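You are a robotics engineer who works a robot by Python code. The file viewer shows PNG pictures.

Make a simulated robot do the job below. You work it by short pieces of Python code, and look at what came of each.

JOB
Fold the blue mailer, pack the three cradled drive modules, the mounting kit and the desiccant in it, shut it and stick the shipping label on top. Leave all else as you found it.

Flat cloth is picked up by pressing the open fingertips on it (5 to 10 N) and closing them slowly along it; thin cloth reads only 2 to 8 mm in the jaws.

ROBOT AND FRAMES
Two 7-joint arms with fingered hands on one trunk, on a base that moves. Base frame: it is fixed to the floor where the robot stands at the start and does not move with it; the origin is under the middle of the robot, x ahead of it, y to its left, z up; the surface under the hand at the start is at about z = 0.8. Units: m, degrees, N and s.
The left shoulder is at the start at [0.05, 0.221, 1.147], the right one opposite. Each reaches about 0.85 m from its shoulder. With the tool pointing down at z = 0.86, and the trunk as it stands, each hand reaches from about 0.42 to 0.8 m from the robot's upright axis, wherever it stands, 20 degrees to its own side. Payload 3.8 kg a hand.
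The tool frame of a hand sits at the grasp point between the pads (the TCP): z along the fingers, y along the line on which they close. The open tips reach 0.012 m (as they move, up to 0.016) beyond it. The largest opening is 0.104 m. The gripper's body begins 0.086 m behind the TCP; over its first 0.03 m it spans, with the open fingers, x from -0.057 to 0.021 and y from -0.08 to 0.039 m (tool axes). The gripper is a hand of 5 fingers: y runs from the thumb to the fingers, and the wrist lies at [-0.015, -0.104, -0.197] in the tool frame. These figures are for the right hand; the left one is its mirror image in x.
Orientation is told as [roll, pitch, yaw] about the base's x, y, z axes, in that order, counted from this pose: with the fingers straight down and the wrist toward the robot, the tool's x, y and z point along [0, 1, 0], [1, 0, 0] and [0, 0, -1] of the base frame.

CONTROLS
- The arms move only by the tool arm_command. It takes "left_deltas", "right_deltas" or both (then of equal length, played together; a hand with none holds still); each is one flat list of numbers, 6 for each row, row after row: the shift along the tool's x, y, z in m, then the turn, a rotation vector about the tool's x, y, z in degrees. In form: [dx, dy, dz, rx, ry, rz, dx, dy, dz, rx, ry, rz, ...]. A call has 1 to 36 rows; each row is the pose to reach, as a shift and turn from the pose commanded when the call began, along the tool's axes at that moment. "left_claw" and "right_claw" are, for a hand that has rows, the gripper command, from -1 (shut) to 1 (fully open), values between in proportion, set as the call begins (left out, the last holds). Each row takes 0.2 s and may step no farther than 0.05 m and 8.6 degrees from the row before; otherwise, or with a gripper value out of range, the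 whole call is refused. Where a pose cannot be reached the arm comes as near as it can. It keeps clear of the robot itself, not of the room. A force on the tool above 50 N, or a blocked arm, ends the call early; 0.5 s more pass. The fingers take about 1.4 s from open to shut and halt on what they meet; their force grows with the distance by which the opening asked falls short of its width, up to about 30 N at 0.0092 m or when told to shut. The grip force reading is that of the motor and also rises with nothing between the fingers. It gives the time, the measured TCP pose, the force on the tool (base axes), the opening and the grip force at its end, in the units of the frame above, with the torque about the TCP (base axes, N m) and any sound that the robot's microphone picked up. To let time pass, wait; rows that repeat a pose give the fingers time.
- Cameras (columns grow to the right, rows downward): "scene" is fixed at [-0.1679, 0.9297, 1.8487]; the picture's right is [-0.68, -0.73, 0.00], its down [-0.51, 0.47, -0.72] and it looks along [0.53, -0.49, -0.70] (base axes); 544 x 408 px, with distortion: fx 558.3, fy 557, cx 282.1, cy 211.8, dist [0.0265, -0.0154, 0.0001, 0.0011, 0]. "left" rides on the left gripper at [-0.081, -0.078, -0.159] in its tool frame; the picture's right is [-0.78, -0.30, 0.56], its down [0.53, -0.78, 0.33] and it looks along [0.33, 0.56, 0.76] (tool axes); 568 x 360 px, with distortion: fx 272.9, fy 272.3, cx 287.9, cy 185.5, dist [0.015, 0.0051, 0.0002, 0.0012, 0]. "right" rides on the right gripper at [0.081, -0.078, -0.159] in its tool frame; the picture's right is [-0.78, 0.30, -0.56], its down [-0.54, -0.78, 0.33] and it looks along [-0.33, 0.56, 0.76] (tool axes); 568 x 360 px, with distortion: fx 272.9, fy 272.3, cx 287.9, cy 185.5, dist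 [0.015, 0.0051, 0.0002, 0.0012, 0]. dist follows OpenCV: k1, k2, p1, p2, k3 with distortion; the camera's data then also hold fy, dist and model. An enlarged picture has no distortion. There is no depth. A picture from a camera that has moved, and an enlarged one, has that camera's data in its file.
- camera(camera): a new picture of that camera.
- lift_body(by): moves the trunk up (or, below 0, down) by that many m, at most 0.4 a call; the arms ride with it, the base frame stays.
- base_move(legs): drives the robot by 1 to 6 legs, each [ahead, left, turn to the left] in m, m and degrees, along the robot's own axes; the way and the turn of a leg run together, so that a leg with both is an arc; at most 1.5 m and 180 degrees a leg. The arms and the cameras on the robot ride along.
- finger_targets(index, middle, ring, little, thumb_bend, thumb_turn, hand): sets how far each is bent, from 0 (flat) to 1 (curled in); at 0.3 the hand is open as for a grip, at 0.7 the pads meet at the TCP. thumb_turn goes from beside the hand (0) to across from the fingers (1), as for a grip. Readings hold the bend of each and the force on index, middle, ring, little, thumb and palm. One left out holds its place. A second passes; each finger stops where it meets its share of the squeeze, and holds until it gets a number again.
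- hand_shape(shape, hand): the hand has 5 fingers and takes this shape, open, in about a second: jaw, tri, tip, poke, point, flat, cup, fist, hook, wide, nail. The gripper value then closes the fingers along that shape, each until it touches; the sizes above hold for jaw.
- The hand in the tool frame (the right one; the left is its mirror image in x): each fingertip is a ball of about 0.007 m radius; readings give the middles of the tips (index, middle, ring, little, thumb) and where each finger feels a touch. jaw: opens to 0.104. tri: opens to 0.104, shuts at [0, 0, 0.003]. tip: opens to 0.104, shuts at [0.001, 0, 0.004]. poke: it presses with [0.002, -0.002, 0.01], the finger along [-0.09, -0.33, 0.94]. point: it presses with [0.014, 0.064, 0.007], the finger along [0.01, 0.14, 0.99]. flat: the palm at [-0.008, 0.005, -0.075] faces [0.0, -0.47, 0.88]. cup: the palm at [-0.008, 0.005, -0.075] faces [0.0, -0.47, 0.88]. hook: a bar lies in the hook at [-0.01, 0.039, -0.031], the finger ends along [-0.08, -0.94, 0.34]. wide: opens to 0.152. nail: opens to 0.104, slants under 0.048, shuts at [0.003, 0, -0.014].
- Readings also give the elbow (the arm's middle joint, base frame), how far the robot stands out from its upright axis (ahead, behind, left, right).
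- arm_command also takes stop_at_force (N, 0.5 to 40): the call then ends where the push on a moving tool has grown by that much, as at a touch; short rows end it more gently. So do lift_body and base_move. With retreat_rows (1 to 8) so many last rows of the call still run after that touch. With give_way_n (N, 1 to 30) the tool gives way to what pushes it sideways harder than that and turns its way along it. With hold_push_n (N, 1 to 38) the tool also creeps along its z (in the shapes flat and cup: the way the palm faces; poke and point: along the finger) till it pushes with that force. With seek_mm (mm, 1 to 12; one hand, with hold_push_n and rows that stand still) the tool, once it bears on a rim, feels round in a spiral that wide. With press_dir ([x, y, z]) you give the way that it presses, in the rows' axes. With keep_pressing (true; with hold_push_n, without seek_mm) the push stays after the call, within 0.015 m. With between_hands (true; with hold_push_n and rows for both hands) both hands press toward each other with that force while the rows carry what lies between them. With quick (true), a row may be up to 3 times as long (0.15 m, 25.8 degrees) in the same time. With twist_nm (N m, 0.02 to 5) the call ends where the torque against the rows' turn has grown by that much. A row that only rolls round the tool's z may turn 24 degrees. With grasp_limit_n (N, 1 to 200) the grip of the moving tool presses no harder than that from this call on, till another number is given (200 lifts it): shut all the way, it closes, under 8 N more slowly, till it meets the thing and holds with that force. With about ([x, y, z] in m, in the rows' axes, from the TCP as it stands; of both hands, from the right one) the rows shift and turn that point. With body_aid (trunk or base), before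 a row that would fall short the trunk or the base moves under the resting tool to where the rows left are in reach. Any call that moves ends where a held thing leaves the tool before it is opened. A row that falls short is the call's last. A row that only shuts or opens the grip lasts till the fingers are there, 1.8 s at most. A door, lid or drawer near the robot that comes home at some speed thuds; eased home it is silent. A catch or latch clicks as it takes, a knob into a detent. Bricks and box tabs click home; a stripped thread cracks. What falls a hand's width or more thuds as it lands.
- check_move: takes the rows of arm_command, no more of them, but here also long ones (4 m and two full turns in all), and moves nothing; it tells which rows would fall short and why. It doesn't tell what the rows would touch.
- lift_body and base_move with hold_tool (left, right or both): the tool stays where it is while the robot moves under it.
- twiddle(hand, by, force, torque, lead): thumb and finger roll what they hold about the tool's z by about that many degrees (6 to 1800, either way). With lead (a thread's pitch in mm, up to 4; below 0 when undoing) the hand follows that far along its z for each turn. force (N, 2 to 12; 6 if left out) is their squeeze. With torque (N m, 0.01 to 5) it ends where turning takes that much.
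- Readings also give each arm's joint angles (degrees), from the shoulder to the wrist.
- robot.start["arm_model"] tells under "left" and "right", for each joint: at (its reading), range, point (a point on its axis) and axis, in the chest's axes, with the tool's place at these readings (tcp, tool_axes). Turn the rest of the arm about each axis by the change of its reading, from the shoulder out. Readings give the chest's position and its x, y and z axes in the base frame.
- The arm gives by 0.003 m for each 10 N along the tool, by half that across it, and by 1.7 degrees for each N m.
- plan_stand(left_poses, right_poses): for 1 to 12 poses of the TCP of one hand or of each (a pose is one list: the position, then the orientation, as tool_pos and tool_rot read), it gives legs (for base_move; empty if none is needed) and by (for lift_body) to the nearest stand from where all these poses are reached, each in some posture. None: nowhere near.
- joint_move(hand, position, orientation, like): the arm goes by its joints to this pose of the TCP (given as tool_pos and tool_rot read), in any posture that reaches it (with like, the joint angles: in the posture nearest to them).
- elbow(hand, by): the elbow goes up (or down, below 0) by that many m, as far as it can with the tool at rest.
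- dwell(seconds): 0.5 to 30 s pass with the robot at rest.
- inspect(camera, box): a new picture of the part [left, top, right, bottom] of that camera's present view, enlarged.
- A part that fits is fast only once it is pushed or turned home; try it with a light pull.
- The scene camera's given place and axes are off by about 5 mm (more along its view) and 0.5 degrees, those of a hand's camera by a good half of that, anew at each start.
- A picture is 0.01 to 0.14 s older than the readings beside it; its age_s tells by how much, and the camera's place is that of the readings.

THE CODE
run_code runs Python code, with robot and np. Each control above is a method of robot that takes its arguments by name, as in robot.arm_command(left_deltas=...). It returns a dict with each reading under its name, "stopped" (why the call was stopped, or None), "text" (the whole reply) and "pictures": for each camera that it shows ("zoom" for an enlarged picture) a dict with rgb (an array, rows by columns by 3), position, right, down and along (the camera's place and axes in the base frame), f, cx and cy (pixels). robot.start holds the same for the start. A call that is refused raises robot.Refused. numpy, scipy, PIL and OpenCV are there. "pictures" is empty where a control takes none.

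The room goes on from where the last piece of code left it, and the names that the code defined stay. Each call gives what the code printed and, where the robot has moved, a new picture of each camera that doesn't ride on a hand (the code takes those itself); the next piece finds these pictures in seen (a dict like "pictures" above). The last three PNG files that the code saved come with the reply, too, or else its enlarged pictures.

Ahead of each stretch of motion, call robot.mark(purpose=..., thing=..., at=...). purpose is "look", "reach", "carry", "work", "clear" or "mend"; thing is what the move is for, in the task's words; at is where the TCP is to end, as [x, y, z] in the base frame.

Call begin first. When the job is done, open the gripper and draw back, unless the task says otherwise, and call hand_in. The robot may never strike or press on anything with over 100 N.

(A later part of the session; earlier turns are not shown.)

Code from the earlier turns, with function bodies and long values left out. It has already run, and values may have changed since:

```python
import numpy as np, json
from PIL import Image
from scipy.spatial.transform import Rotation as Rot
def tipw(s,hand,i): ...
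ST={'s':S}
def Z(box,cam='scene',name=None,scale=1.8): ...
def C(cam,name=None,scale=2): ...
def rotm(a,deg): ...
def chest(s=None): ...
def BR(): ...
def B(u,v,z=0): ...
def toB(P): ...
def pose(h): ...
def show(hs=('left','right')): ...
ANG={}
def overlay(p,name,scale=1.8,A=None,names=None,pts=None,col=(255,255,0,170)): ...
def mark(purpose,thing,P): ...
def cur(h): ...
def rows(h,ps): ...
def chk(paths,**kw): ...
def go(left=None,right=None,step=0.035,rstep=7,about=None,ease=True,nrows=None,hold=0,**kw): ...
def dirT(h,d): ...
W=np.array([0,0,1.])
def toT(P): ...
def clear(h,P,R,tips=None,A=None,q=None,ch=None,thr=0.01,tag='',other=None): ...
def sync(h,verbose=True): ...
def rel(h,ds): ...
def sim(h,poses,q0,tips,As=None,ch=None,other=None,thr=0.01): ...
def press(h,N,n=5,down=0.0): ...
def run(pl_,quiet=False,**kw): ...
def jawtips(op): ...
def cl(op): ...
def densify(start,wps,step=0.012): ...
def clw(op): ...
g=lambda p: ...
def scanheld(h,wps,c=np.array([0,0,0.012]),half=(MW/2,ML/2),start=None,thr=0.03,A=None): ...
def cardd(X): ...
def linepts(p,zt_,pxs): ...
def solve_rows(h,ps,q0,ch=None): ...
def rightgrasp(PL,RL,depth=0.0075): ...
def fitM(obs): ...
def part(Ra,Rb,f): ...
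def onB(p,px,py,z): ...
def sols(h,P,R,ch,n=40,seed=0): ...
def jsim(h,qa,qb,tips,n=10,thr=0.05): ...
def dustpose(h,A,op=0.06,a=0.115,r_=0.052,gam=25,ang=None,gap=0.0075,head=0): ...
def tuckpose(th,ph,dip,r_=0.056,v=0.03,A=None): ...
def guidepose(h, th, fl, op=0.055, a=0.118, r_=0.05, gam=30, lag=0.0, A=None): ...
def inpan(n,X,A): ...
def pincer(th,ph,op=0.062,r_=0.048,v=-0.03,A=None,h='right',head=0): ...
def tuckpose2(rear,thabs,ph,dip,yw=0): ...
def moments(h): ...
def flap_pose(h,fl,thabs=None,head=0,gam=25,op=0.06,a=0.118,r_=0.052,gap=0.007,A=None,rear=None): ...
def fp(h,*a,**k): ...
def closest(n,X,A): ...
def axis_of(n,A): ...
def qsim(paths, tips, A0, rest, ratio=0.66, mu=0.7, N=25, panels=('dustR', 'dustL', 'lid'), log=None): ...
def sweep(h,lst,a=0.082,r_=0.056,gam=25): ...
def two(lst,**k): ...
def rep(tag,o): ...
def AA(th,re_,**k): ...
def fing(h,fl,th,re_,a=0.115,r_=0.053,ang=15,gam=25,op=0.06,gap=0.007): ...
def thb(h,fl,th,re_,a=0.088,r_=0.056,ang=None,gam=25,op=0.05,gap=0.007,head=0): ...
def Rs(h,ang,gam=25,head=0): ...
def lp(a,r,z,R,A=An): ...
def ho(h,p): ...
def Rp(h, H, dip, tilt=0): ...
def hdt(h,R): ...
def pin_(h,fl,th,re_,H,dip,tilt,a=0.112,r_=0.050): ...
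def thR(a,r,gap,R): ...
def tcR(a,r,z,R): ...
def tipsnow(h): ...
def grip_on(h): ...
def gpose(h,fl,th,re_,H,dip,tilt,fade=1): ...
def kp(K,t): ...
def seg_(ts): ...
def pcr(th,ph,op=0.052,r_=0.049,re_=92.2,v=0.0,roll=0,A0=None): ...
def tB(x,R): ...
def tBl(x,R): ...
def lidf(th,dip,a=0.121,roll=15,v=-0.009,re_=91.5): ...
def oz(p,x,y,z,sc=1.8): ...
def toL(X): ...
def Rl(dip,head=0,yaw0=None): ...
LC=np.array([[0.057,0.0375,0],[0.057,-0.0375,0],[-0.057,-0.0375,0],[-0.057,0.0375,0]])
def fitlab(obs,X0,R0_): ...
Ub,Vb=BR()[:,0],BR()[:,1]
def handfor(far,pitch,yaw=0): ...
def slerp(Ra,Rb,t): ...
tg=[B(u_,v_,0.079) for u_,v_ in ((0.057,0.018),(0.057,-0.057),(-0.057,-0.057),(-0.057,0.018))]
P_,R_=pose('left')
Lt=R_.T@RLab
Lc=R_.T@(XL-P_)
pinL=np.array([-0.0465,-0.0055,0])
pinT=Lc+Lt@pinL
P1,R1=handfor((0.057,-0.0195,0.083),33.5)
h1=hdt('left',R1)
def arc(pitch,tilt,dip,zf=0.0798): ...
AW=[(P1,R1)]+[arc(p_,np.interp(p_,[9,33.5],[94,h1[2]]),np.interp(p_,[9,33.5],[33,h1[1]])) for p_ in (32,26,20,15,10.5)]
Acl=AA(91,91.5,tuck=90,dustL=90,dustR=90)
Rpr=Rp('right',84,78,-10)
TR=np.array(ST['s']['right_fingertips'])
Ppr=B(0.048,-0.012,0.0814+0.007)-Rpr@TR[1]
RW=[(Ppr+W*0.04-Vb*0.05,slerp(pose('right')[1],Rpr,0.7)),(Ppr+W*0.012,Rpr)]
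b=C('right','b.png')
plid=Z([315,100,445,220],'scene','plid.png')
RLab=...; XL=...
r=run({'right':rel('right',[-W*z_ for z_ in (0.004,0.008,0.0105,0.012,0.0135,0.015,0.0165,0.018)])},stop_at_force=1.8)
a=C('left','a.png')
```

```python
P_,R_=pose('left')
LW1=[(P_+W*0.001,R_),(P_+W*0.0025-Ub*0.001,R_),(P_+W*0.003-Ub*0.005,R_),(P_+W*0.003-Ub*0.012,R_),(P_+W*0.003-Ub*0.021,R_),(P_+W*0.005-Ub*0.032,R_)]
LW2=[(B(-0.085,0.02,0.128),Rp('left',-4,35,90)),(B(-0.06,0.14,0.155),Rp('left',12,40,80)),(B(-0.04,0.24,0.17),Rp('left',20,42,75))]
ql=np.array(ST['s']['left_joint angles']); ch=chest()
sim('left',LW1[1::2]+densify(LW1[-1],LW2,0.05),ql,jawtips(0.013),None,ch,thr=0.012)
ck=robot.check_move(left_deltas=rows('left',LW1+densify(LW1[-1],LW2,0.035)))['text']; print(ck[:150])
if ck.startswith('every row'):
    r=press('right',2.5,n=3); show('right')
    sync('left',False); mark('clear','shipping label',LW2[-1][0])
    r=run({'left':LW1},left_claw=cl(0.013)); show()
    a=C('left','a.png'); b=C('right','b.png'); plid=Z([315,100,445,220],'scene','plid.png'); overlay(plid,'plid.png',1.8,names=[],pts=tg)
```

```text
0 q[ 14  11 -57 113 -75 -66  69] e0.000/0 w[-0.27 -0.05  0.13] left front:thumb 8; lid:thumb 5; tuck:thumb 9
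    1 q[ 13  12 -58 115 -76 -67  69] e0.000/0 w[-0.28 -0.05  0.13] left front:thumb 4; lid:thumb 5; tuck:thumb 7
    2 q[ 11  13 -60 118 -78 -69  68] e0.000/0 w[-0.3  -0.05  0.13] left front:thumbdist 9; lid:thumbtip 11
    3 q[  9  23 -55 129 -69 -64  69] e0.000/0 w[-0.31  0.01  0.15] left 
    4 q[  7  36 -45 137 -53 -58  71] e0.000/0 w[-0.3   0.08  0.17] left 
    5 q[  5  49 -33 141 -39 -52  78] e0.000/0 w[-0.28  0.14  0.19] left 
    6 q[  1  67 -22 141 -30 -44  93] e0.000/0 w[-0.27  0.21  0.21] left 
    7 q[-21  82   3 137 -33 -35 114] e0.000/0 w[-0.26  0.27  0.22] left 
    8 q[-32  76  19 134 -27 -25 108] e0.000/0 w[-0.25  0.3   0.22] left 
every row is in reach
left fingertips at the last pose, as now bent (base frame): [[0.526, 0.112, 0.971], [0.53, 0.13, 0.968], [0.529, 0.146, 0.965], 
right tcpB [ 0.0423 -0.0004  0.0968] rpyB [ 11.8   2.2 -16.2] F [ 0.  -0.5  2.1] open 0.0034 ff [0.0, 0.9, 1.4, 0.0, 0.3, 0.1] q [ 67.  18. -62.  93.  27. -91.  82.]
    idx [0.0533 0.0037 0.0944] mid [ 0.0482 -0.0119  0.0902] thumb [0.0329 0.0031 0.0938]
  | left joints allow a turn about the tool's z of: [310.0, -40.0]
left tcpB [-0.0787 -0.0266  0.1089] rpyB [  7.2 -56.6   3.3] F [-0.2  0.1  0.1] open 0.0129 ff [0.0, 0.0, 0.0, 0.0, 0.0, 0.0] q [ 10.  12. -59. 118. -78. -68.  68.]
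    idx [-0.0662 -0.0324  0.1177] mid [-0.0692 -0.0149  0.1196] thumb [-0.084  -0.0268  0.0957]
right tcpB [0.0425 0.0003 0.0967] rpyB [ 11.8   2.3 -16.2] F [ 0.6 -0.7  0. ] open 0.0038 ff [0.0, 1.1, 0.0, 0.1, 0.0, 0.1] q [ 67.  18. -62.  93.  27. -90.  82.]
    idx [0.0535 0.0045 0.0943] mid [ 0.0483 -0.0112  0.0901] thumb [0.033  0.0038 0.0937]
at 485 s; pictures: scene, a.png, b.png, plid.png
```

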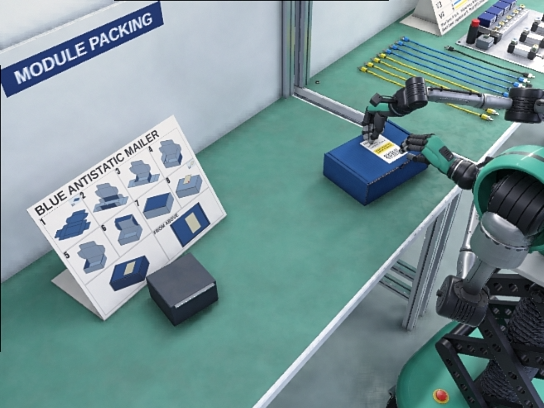

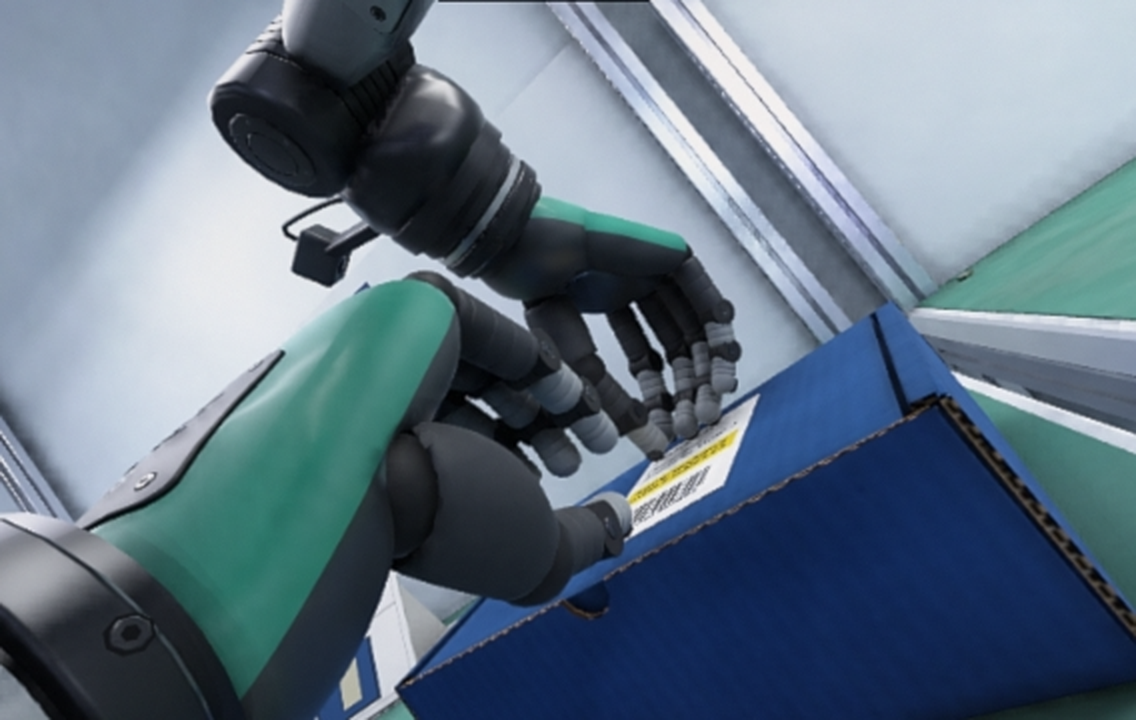

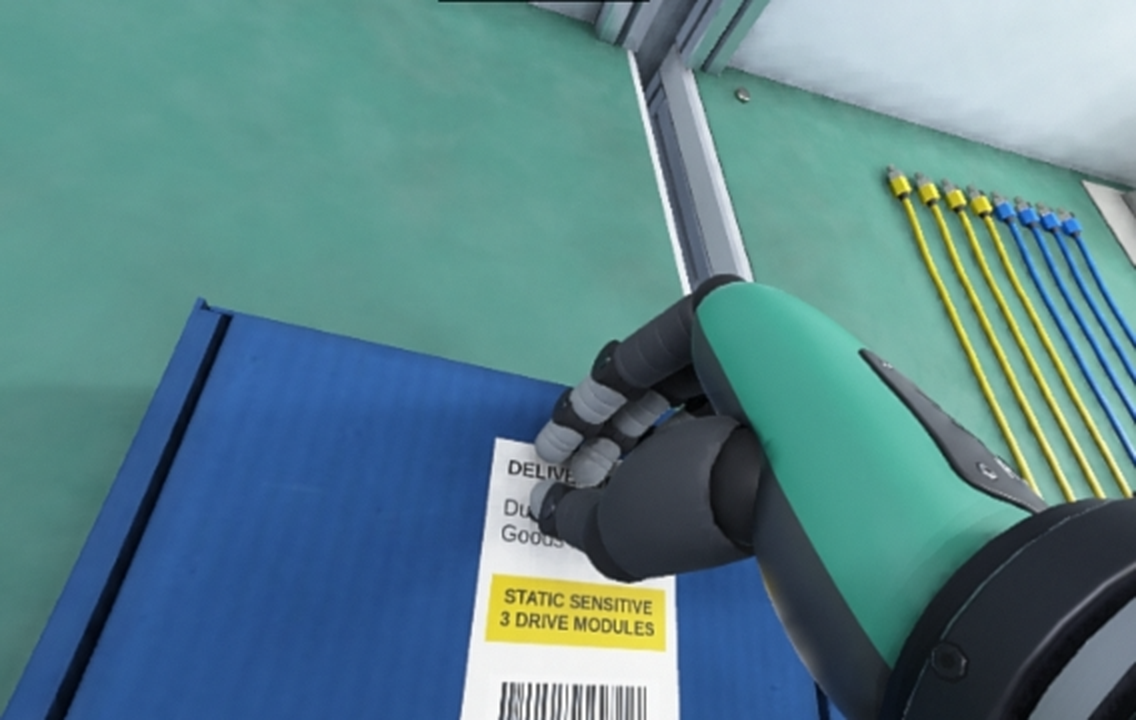

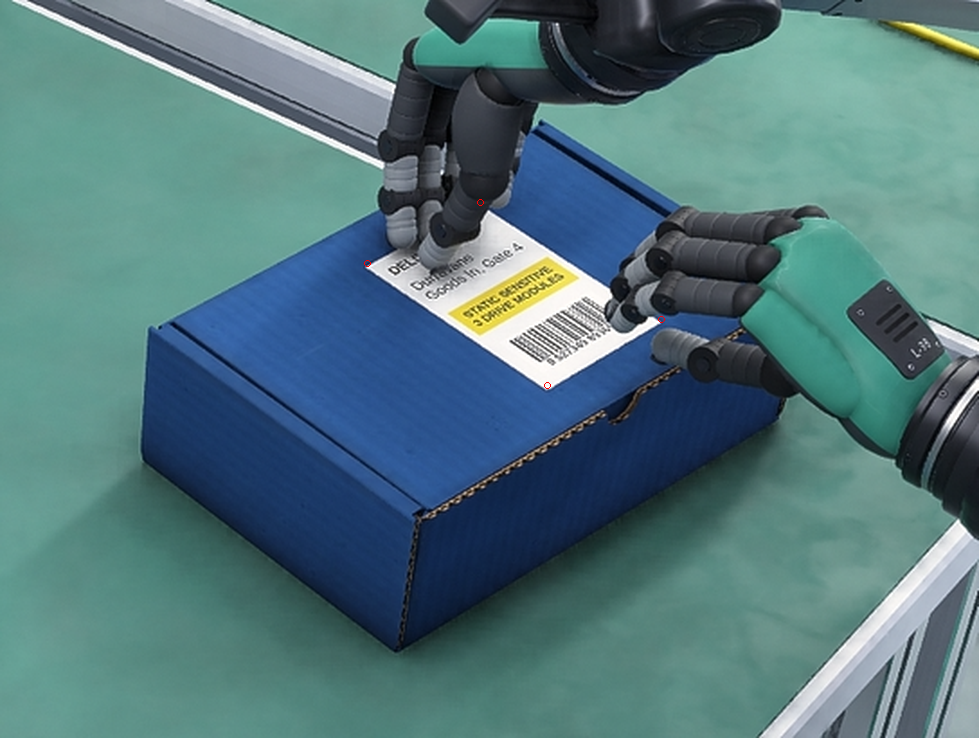

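```python
sync('left',False); mark('clear','shipping label',LW2[-1][0]); r=go(left=LW2,step=0.035,rstep=7,left_claw=1)
def firm(N,n=5):
    sync('right',False)
    return run({'right':[cur('right')]*n},hold_push_n=N,press_dir=dirT('right',[0,0,-1]))
mark('work','shipping label',pose('right')[0]); r=firm(8); show('right')
P_,R_=pose('right'); P0=B(*(toB(P_)*[1,1,0]+[0,0,0.0962]))
R2=Rp('right',88,83,-2)
def at(u_,v_,z_): return (B(u_,v_,z_)-R2@TR[1],R2)
sync('right',False); mark('work','shipping label',at(0.0,-0.014,0.088)[0])
r=go(right=[(P_+W*0.009-Ub*0.004,R_),at(0.008,-0.014,0.098),at(0.002,-0.014,0.0905)],step=0.016,rstep=5); show('right')
r=firm(10,7); show(); print(r['right_touch'])
b=C('right','b.png'); plid=Z([315,100,445,220],'scene','plid.png'); overlay(plid,'plid.png',1.8,names=[],pts=tg);
```

```text
| left joints allow a turn about the tool's z of: [290.0, -130.0]
  | right joints allow a turn about the tool's z of: [90.0, -150.0]
right tcpB [ 0.0425 -0.0001  0.0934] rpyB [ 11.7   2.1 -16.2] F [ 0.1 -0.3  7.4] open 0.0044 ff [0.0, 2.7, 4.5, 0.0, 0.1, 0.0] q [ 66.  18. -62.  93.  26. -90.  82.]
    idx [0.0535 0.0041 0.091 ] mid [ 0.0479 -0.0126  0.0879] thumb [0.0331 0.0034 0.0903]
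  | right joints allow a turn about the tool's z of: [120.0, -190.0]
right tcpB [-0.007  -0.0042  0.098 ] rpyB [ 7.2  0.4 -4. ] F [ 0.2  0.1 -1.3] open 0.0039 ff [0.0, 0.1, 0.0, 0.0, 0.1, 0.1] q [ 65.  23. -64. 105.  28. -92.  74.]
    idx [0.0029 0.002  0.0954] mid [ 0.0009 -0.0155  0.0923] thumb [-0.0169 -0.003   0.0946]
  | right joints allow a turn about the tool's z of: [120.0, -190.0]
left tcpB [-0.0417  0.2393  0.1728] rpyB [-16.2 -46.2   2.2] F [ 0.9  0.3 -0.1] open 0.0948 ff [0.0, 0.1, 0.0, 0.1, 0.1, 0.0] q [-28.  72.  16. 134. -22. -23.  99.]
    idx [-0.0007  0.2341  0.2136] mid [0.0032 0.2505 0.2112] thumb [-0.0816  0.2369  0.1297]
right tcpB [-0.0054 -0.0039  0.0911] rpyB [ 7.4 -0.1 -4.1] F [ 0.6  0.4 10.9] open 0.0052 ff [0.0, 10.9, 0.0, 0.0, 0.1, 0.1] q [ 64.  23. -64. 105.  27. -90.  75.]
    idx [0.0047 0.0016 0.0888] mid [ 0.0023 -0.0155  0.0867] thumb [-0.0152 -0.0028  0.0876]
[None, [-0.0147, 0.0045, 0.0095], None, None, None]
at 493 s; pictures: scene, b.png, plid.png
```

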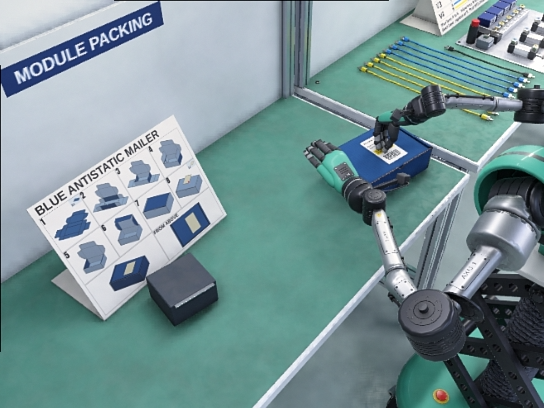

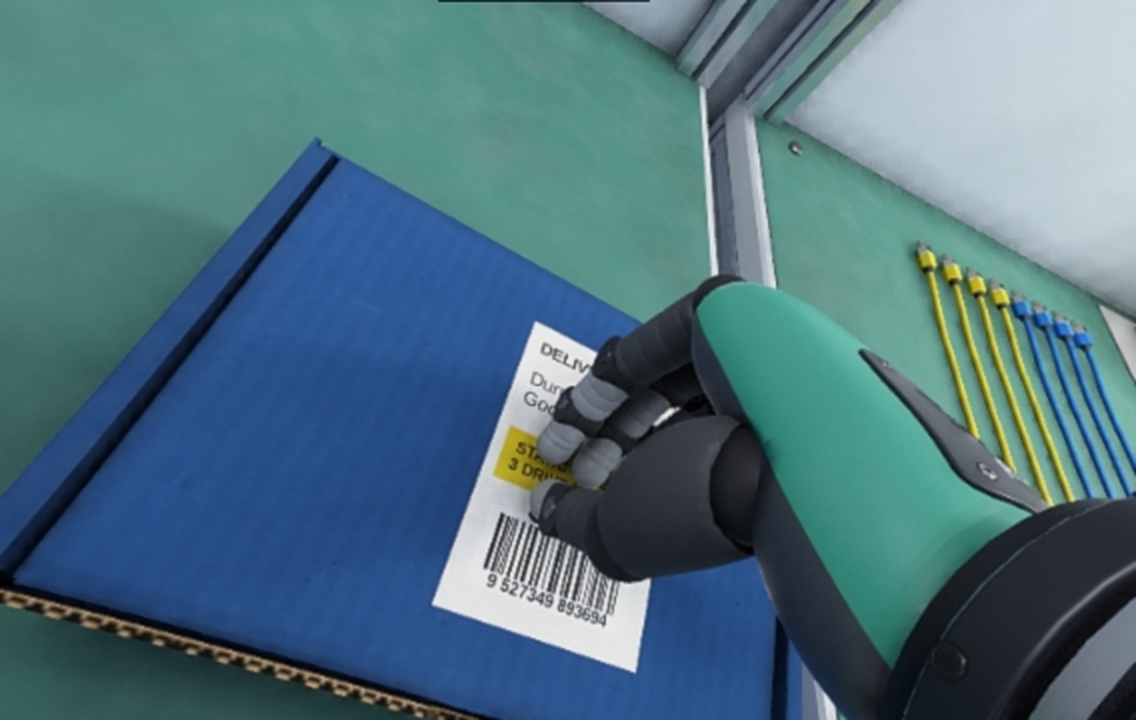

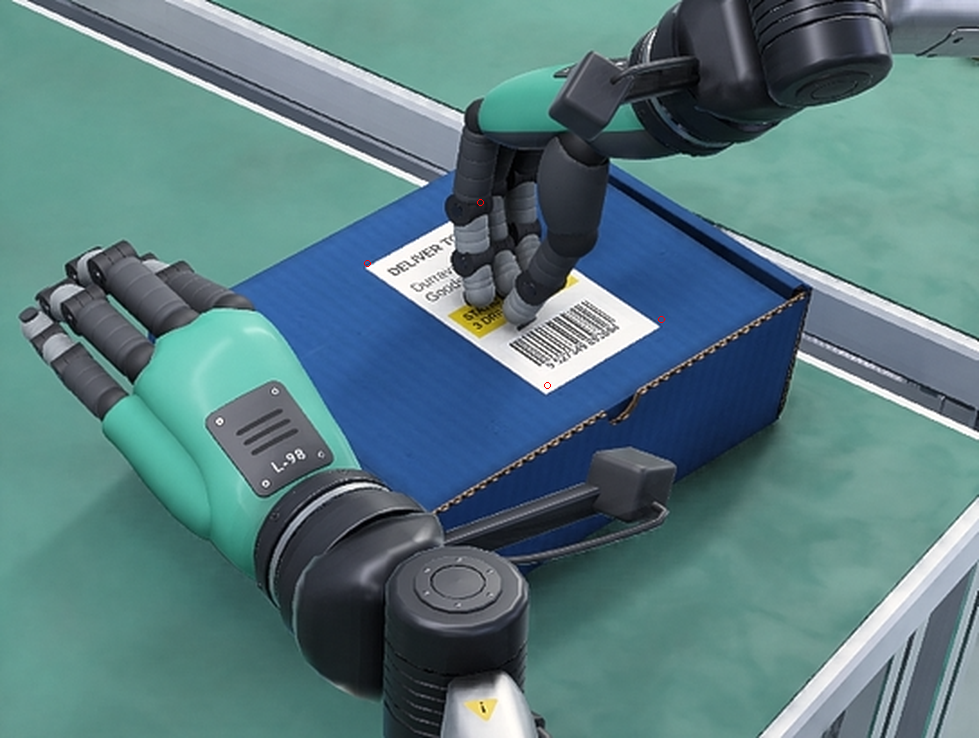

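```python
sync('right',False); mark('work','shipping label',at(-0.043,-0.016,0.086)[0])
ds=[W*0.0015,W*0.002,W*0.002]+[W*0.002-Ub*x_ for x_ in (0.003,0.007,0.011,0.014)]
r=run({'right':rel('right',ds)},hold_push_n=2.5,press_dir=dirT('right',[0,0,-1]))
show('right'); plid2=Z([315,100,445,220],'scene','plid.png'); overlay(plid2,'plid.png',1.8,names=[],pts=tg); b=C('right','b.png')
```

```text
| right joints allow a turn about the tool's z of: [110.0, -220.0]
right tcpB [-0.0201 -0.0042  0.0938] rpyB [ 7.3  0.5 -4. ] F [-0.3  0.4 -0.3] open 0.003 ff [0.0, 0.0, 0.1, 0.0, 0.0, 0.0] q [ 64.  23. -64. 108.  27. -93.  76.]
    idx [-0.0109  0.0013  0.0905] mid [-0.0106 -0.015   0.0868] thumb [-0.03   -0.0031  0.0904]
at 498 s; pictures: scene, plid.png, b.png
```

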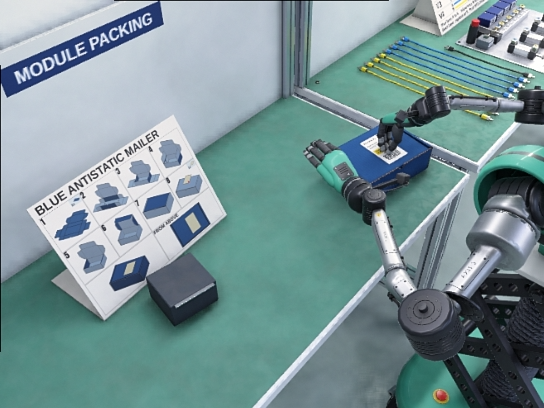

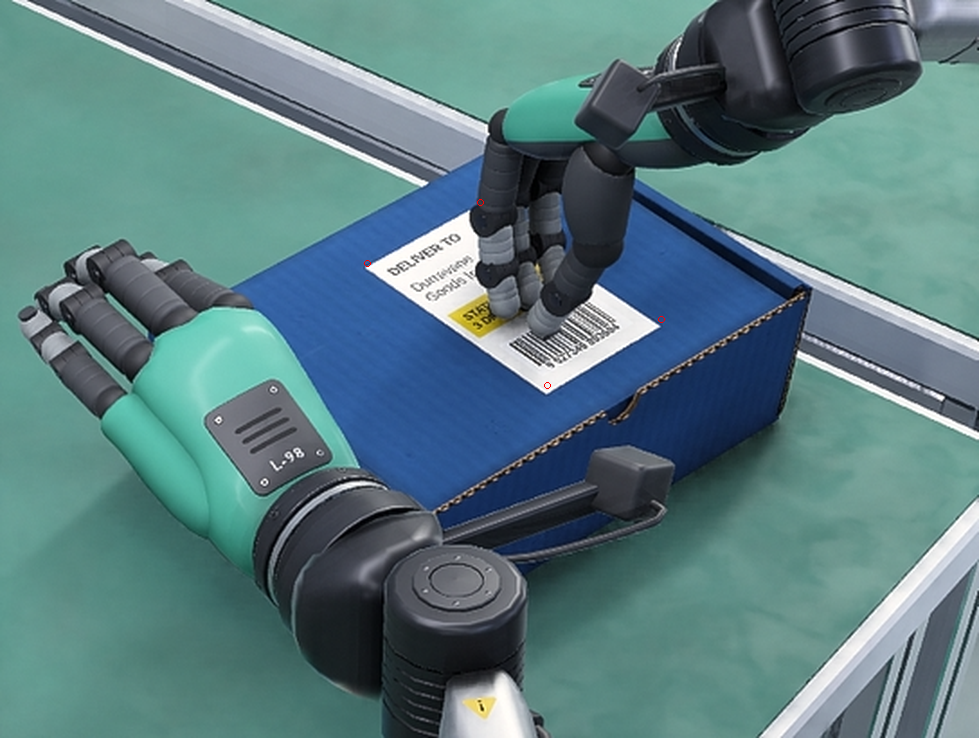

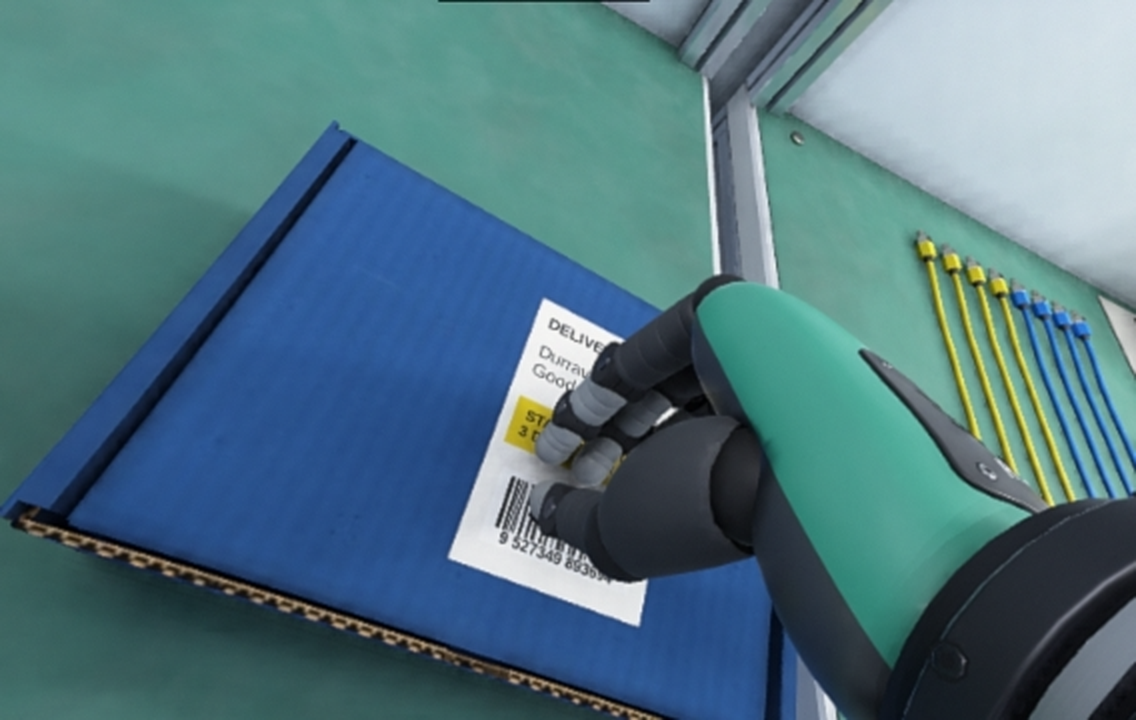

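```python
sync('right',False)
ds=[-W*0.001]*3+[-W*(0.001+x_*0.04)-Ub*x_ for x_ in (0.003,0.007,0.011,0.015)]
r=run({'right':rel('right',ds)},hold_push_n=3,press_dir=dirT('right',[0,0,-1]))
show('right'); print(r['right_touch']); plid2=Z([315,100,445,220],'scene','plid.png'); overlay(plid2,'plid.png',1.8,names=[],pts=tg); b=C('right','b.png')
```

```text
| right joints allow a turn about the tool's z of: [100.0, -230.0]
right tcpB [-0.0356 -0.0032  0.0915] rpyB [ 7.3  0.4 -3.9] F [ 1.4 -0.8  3.2] open 0.0035 ff [0.0, 3.2, 0.0, 0.0, 0.0, 0.0] q [ 62.  24. -65. 111.  26. -94.  77.]
    idx [-0.0264  0.0023  0.0882] mid [-0.0266 -0.014   0.0855] thumb [-0.0455 -0.0021  0.0881]
[None, [-0.0153, 0.0068, 0.0113], None, None, None]
at 503 s; pictures: scene, plid.png, b.png
```

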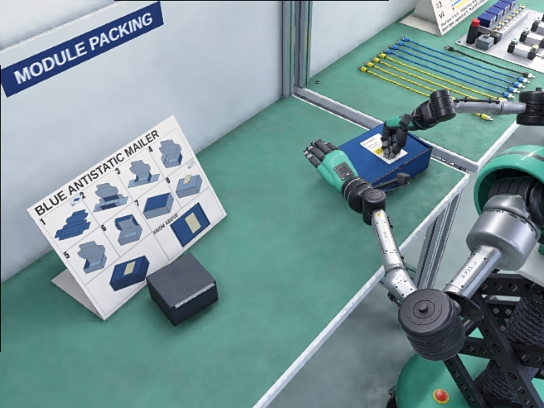

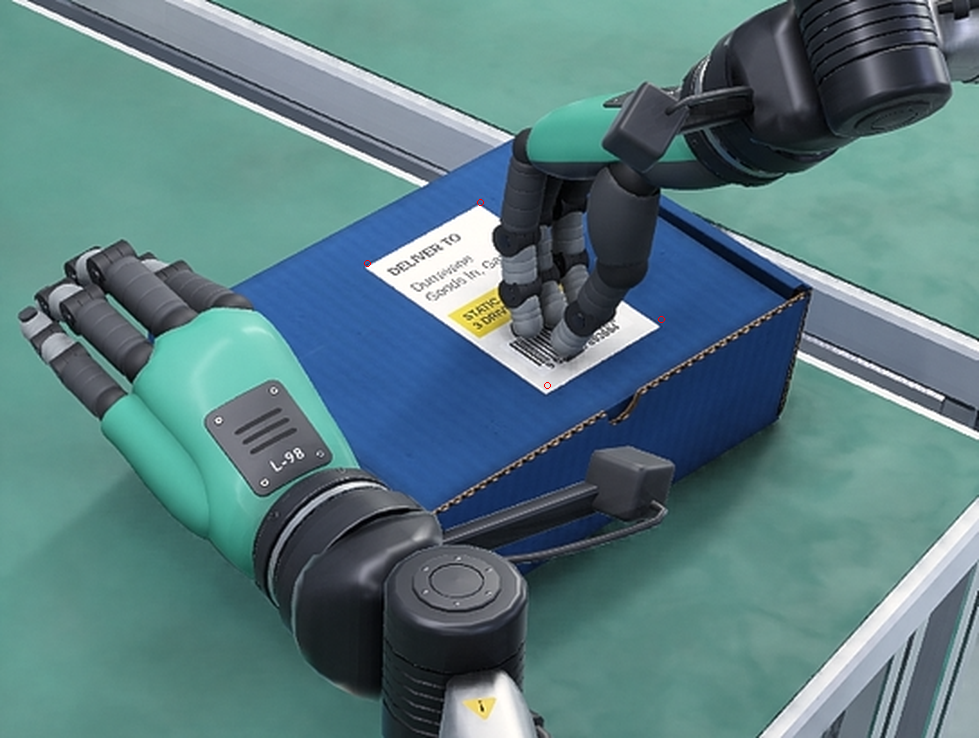

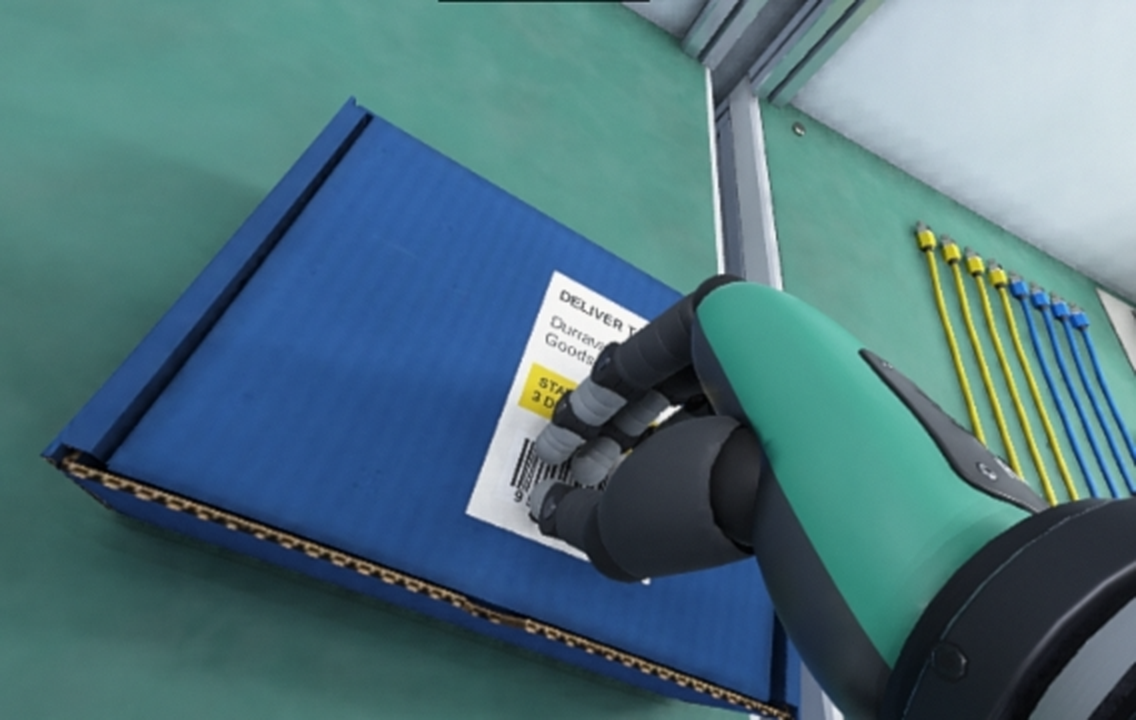

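```python
sync('right',False); m0=toB(tipw(ST['s'],'right',1))
way=np.array([m0[:2],(-0.043,-0.041),(-0.044,0.003),(0.043,0.004),(0.044,-0.041),(-0.022,-0.042)])
sl=np.r_[0,np.cumsum(np.linalg.norm(np.diff(way,axis=0),axis=1))]; ds=[-W*0.0005]
for s_ in np.linspace(0,sl[-1],23)[1:]:
    du,dv=np.interp(s_,sl,way[:,0])-m0[0],np.interp(s_,sl,way[:,1])-m0[1]; ds.append(Ub*du+Vb*dv+W*(du*0.035-0.0005))
pl_={'right':rel('right',ds)}; ck=robot.check_move(right_deltas=rows('right',pl_['right']))['text']; print(ck[:60])
if ck.startswith('every row'):
    mark('work','shipping label',pl_['right'][-1][0]); r=run(pl_,hold_push_n=5,press_dir=dirT('right',[0,0,-1]))
    show('right'); plid2=Z([315,100,445,220],'scene','plid.png'); overlay(plid2,'plid.png',1.8,names=[],pts=tg)
```

```text
every row is in reach
right fingertips at the last pose, as 
  | right joints allow a turn about the tool's z of: [100.0, -230.0]
right tcpB [-0.0317 -0.0315  0.0922] rpyB [ 7.3  0.4 -4. ] F [0.3 0.3 2.7] open 0.0031 ff [0.0, 2.8, 0.0, 0.0, 0.0, 0.0] q [ 59.  28. -60. 113.  26. -94.  74.]
    idx [-0.0225 -0.026   0.0889] mid [-0.0234 -0.0417  0.0869] thumb [-0.0416 -0.0304  0.0888]
at 510 s; pictures: scene, plid.png
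```

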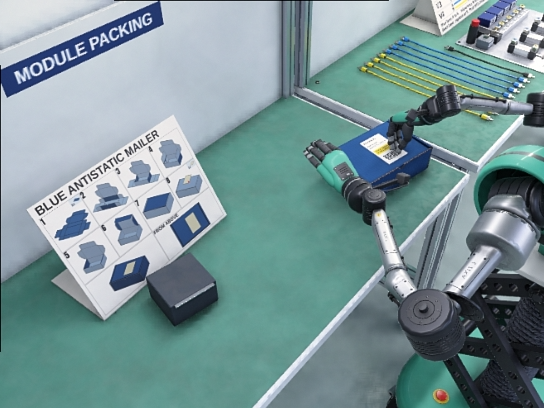

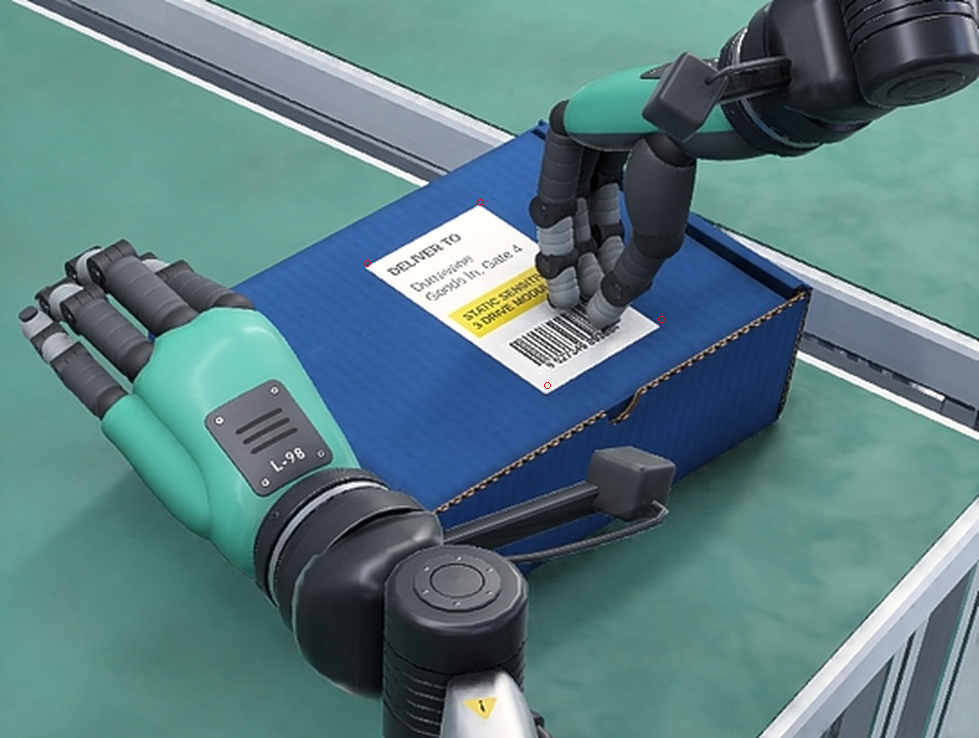

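```python
P_,R_=pose('right'); PL_,RL_=pose('left')
RW=[(P_+W*0.04,R_),(B(-0.03,-0.13,0.2),Rp('right',70,66,8)),(B(-0.03,-0.22,0.23),Rp('right',62,56,15))]
LW=[(PL_+Vb*0.11+W*0.045-Ub*0.01,RL_)]
sync('left',False); sync('right',False); ck=chk({'left':LW,'right':RW},step=0.032,rstep=6)
if 'every row' in ck['text']:
    mark('clear','mailer',RW[-1][0]); r=go(left=LW,right=RW,step=0.032,rstep=6,right_claw=1); show()
    f1=Z([310,105,445,220],'scene','f1.png'); b=C('right','b.png'); f2=C('scene','f2.png')
```

```text
CHECK 10 every row is in reach
left fingertips at the last pose, as now bent (base frame): [[0.559, 0.221, 1.06], [0.563, 0.237, 1.057], [0.565, 0.253, 1.056], [0.555, 0.275, 1.064], [0.478, 0.231, 0.976]]
right fingertips at the last pose, as now bent (base frame): [[0.507, -0.335, 1.032], [0.503, -0.349, 1.023], [0.499, -0.364, 1.017], [0.494, -0.384, 1.019], [0.487, -0.334, 1.027]]
  | left joints allow a turn about the tool's z of: [360.0, -130.0]
  | right joints allow a turn about the tool's z of: [100.0, -30.0]
left tcpB [-0.0529  0.3484  0.2199] rpyB [-16.2 -46.2   2.2] F [ 0.4 -0.2 -0.6] open 0.0948 ff [0.0, 0.0, 0.0, 0.0, 0.0, 0.0] q [-63.  68.  61. 126.   0.  -3.  89.]
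    idx [-0.012   0.3433  0.2607] mid [-0.0081  0.3597  0.2583] thumb [-0.0929  0.3461  0.1768]
right tcpB [-0.0306 -0.2194  0.2293] rpyB [ 32.7  -8.5 -15.1] F [ 0.4 -0.2  0.8] open 0.0963 ff [0.1, 0.0, 0.1, 0.0, 0.0, 0.1] q [ 28.  74. -12. 135.  53. -62.  80.]
    idx [ 0.0263 -0.2278  0.2385] mid [ 0.0253 -0.2415  0.229 ] thumb [-0.0866 -0.203   0.2184]
at 516 s; pictures: scene, f1.png, b.png, f2.png
```

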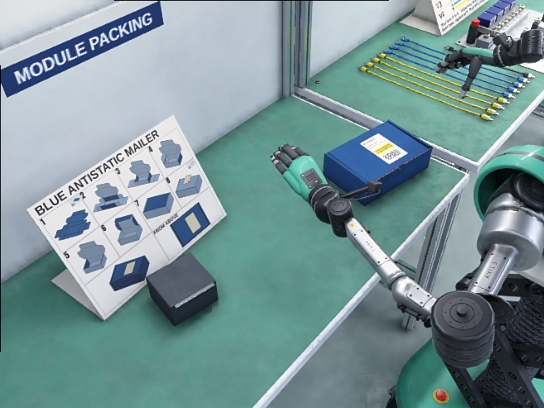

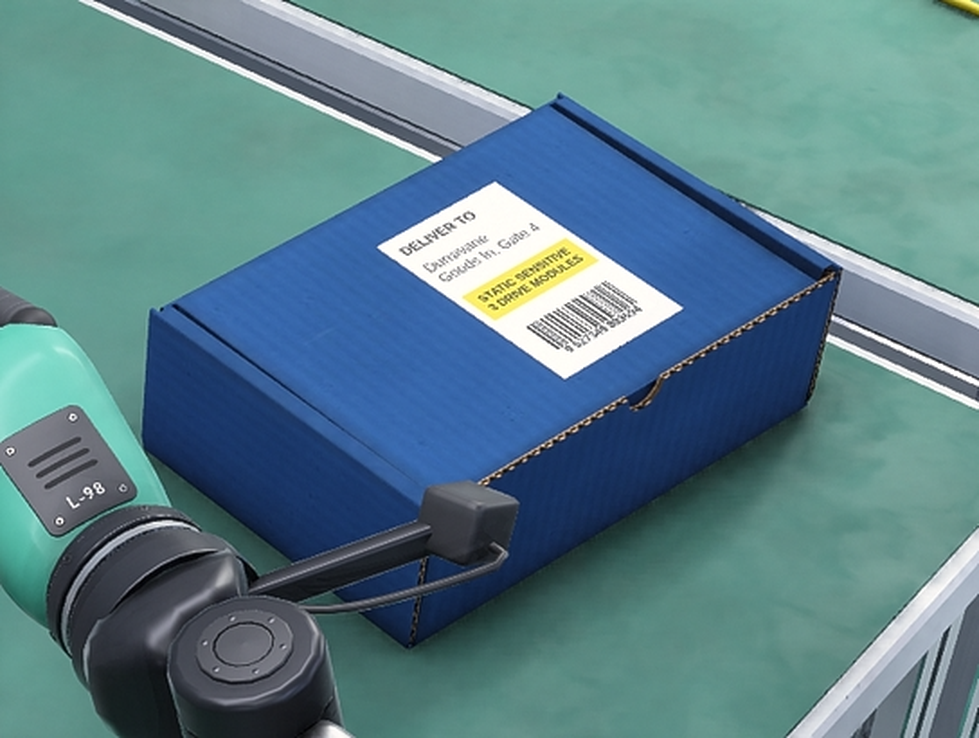

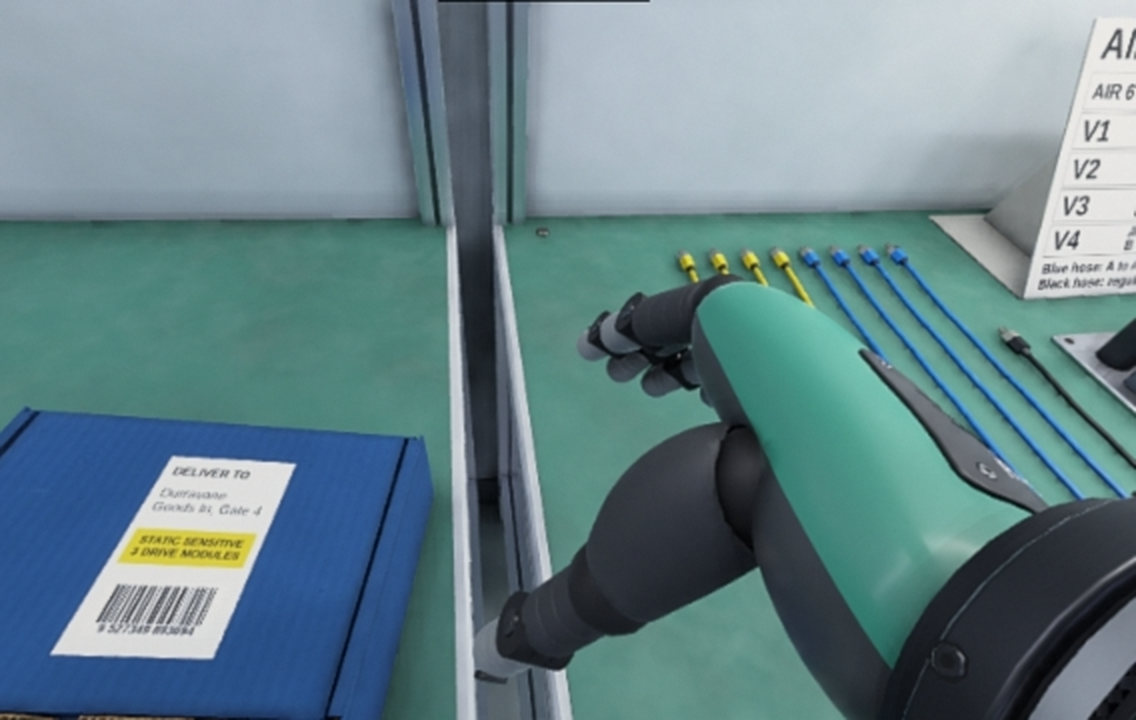

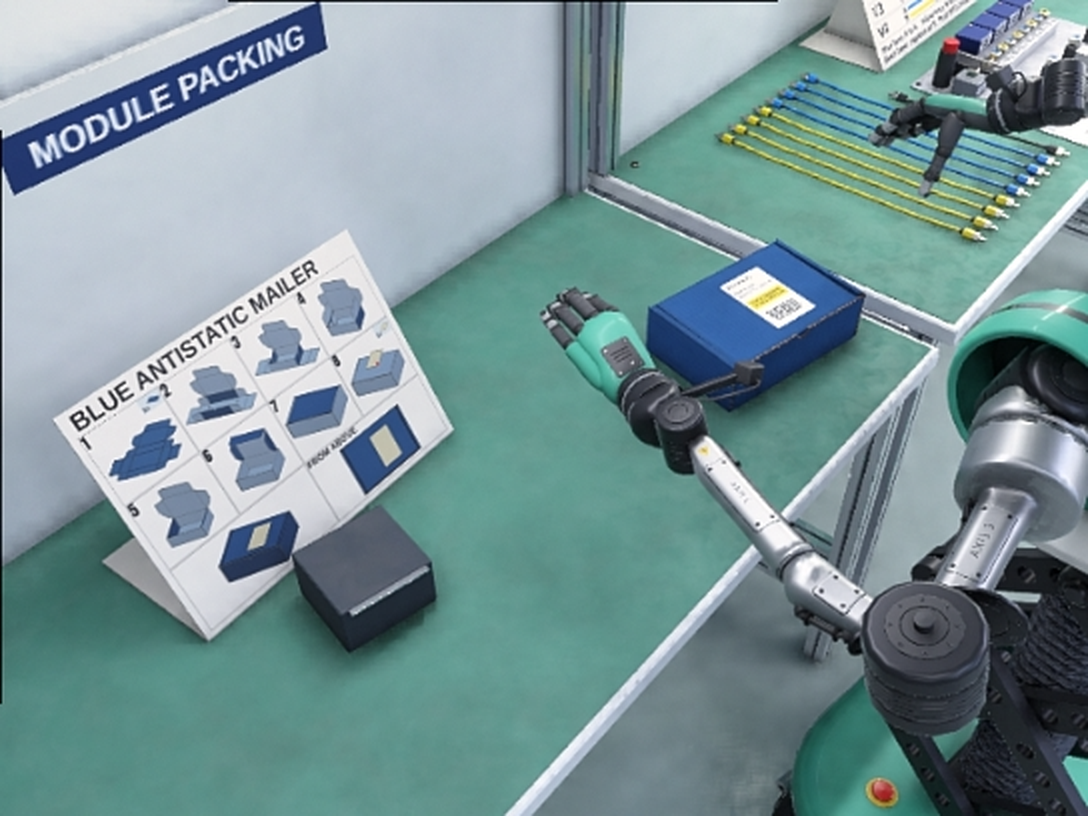

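```python
s0=robot.start['pictures']['scene']['rgb']; s1=robot.camera(camera='scene')['pictures']['scene']['rgb']
Image.fromarray(np.hstack([s0,s1])).resize((1632,612),Image.LANCZOS).save('cmp.png')
XL,RLab=fitlab([(f1,1.8,[(0,377,246),(1,496,182),(2,684,308),(3,564,378)]),(b,2,[(0,172,456),(1,296,464),(2,213,658),(3,51,654)])],B(0,-0.02,0.078),BR())
print(toB(XL),np.round(Rot.from_matrix(BR().T@RLab).as_euler('ZYX',degrees=True),1),[np.round(toT(B(u_,v_,0)),3) for u_ in (-0.086,0.086) for v_ in (-0.129,0.129)])
```

```text
res [-0.3 -0.3 -1.1 -0.3 -0.3  0.1  0.7 -0.2  0.9 -0.1  0.1 -0.3 -0.3  0.8 -0.2  0.6]
[-0.0009 -0.0179  0.0777] [ 0.6 -1.5  0.2] [array([-0.094, -0.134,  0.   ]), array([-0.037,  0.118,  0.   ]), array([ 0.073, -0.172,  0.   ]), array([0.13, 0.08, 0.  ])]
at 518 s; pictures: cmp.png
```

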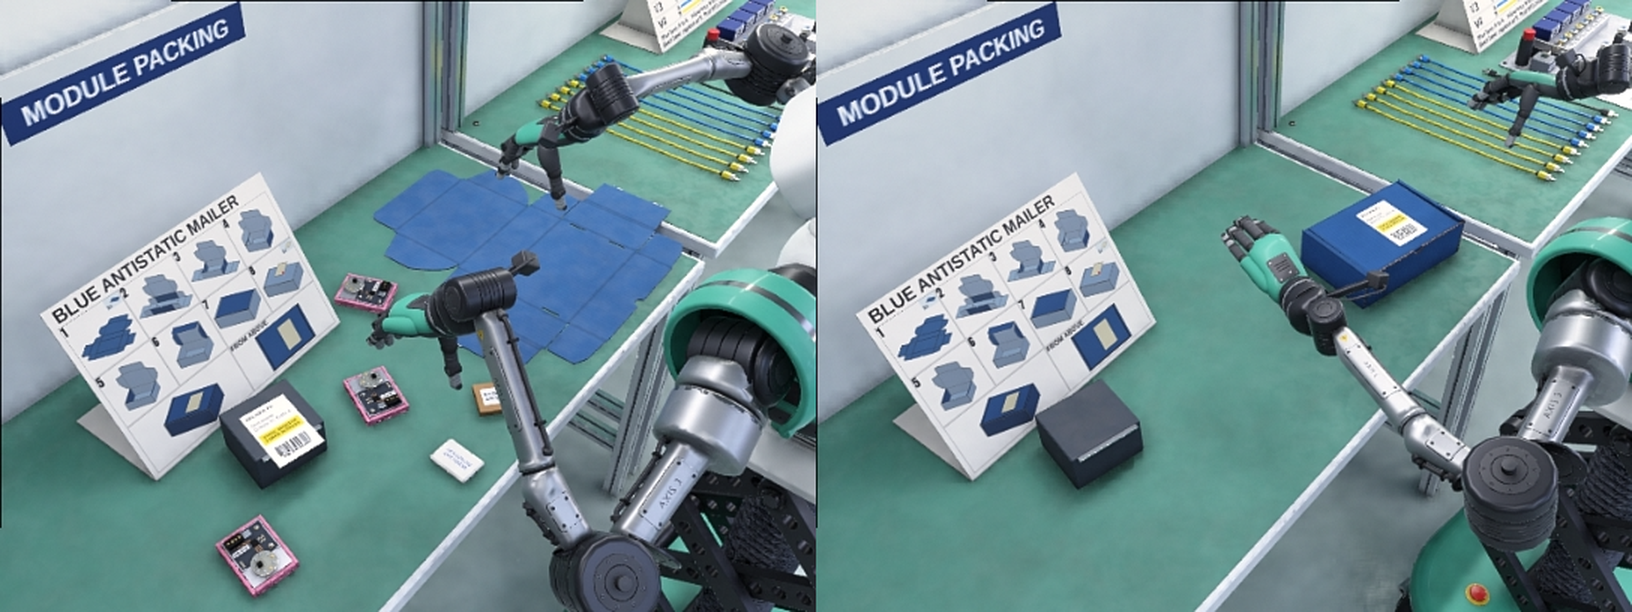

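Request:
hand_in()

```text
Handed in.
```

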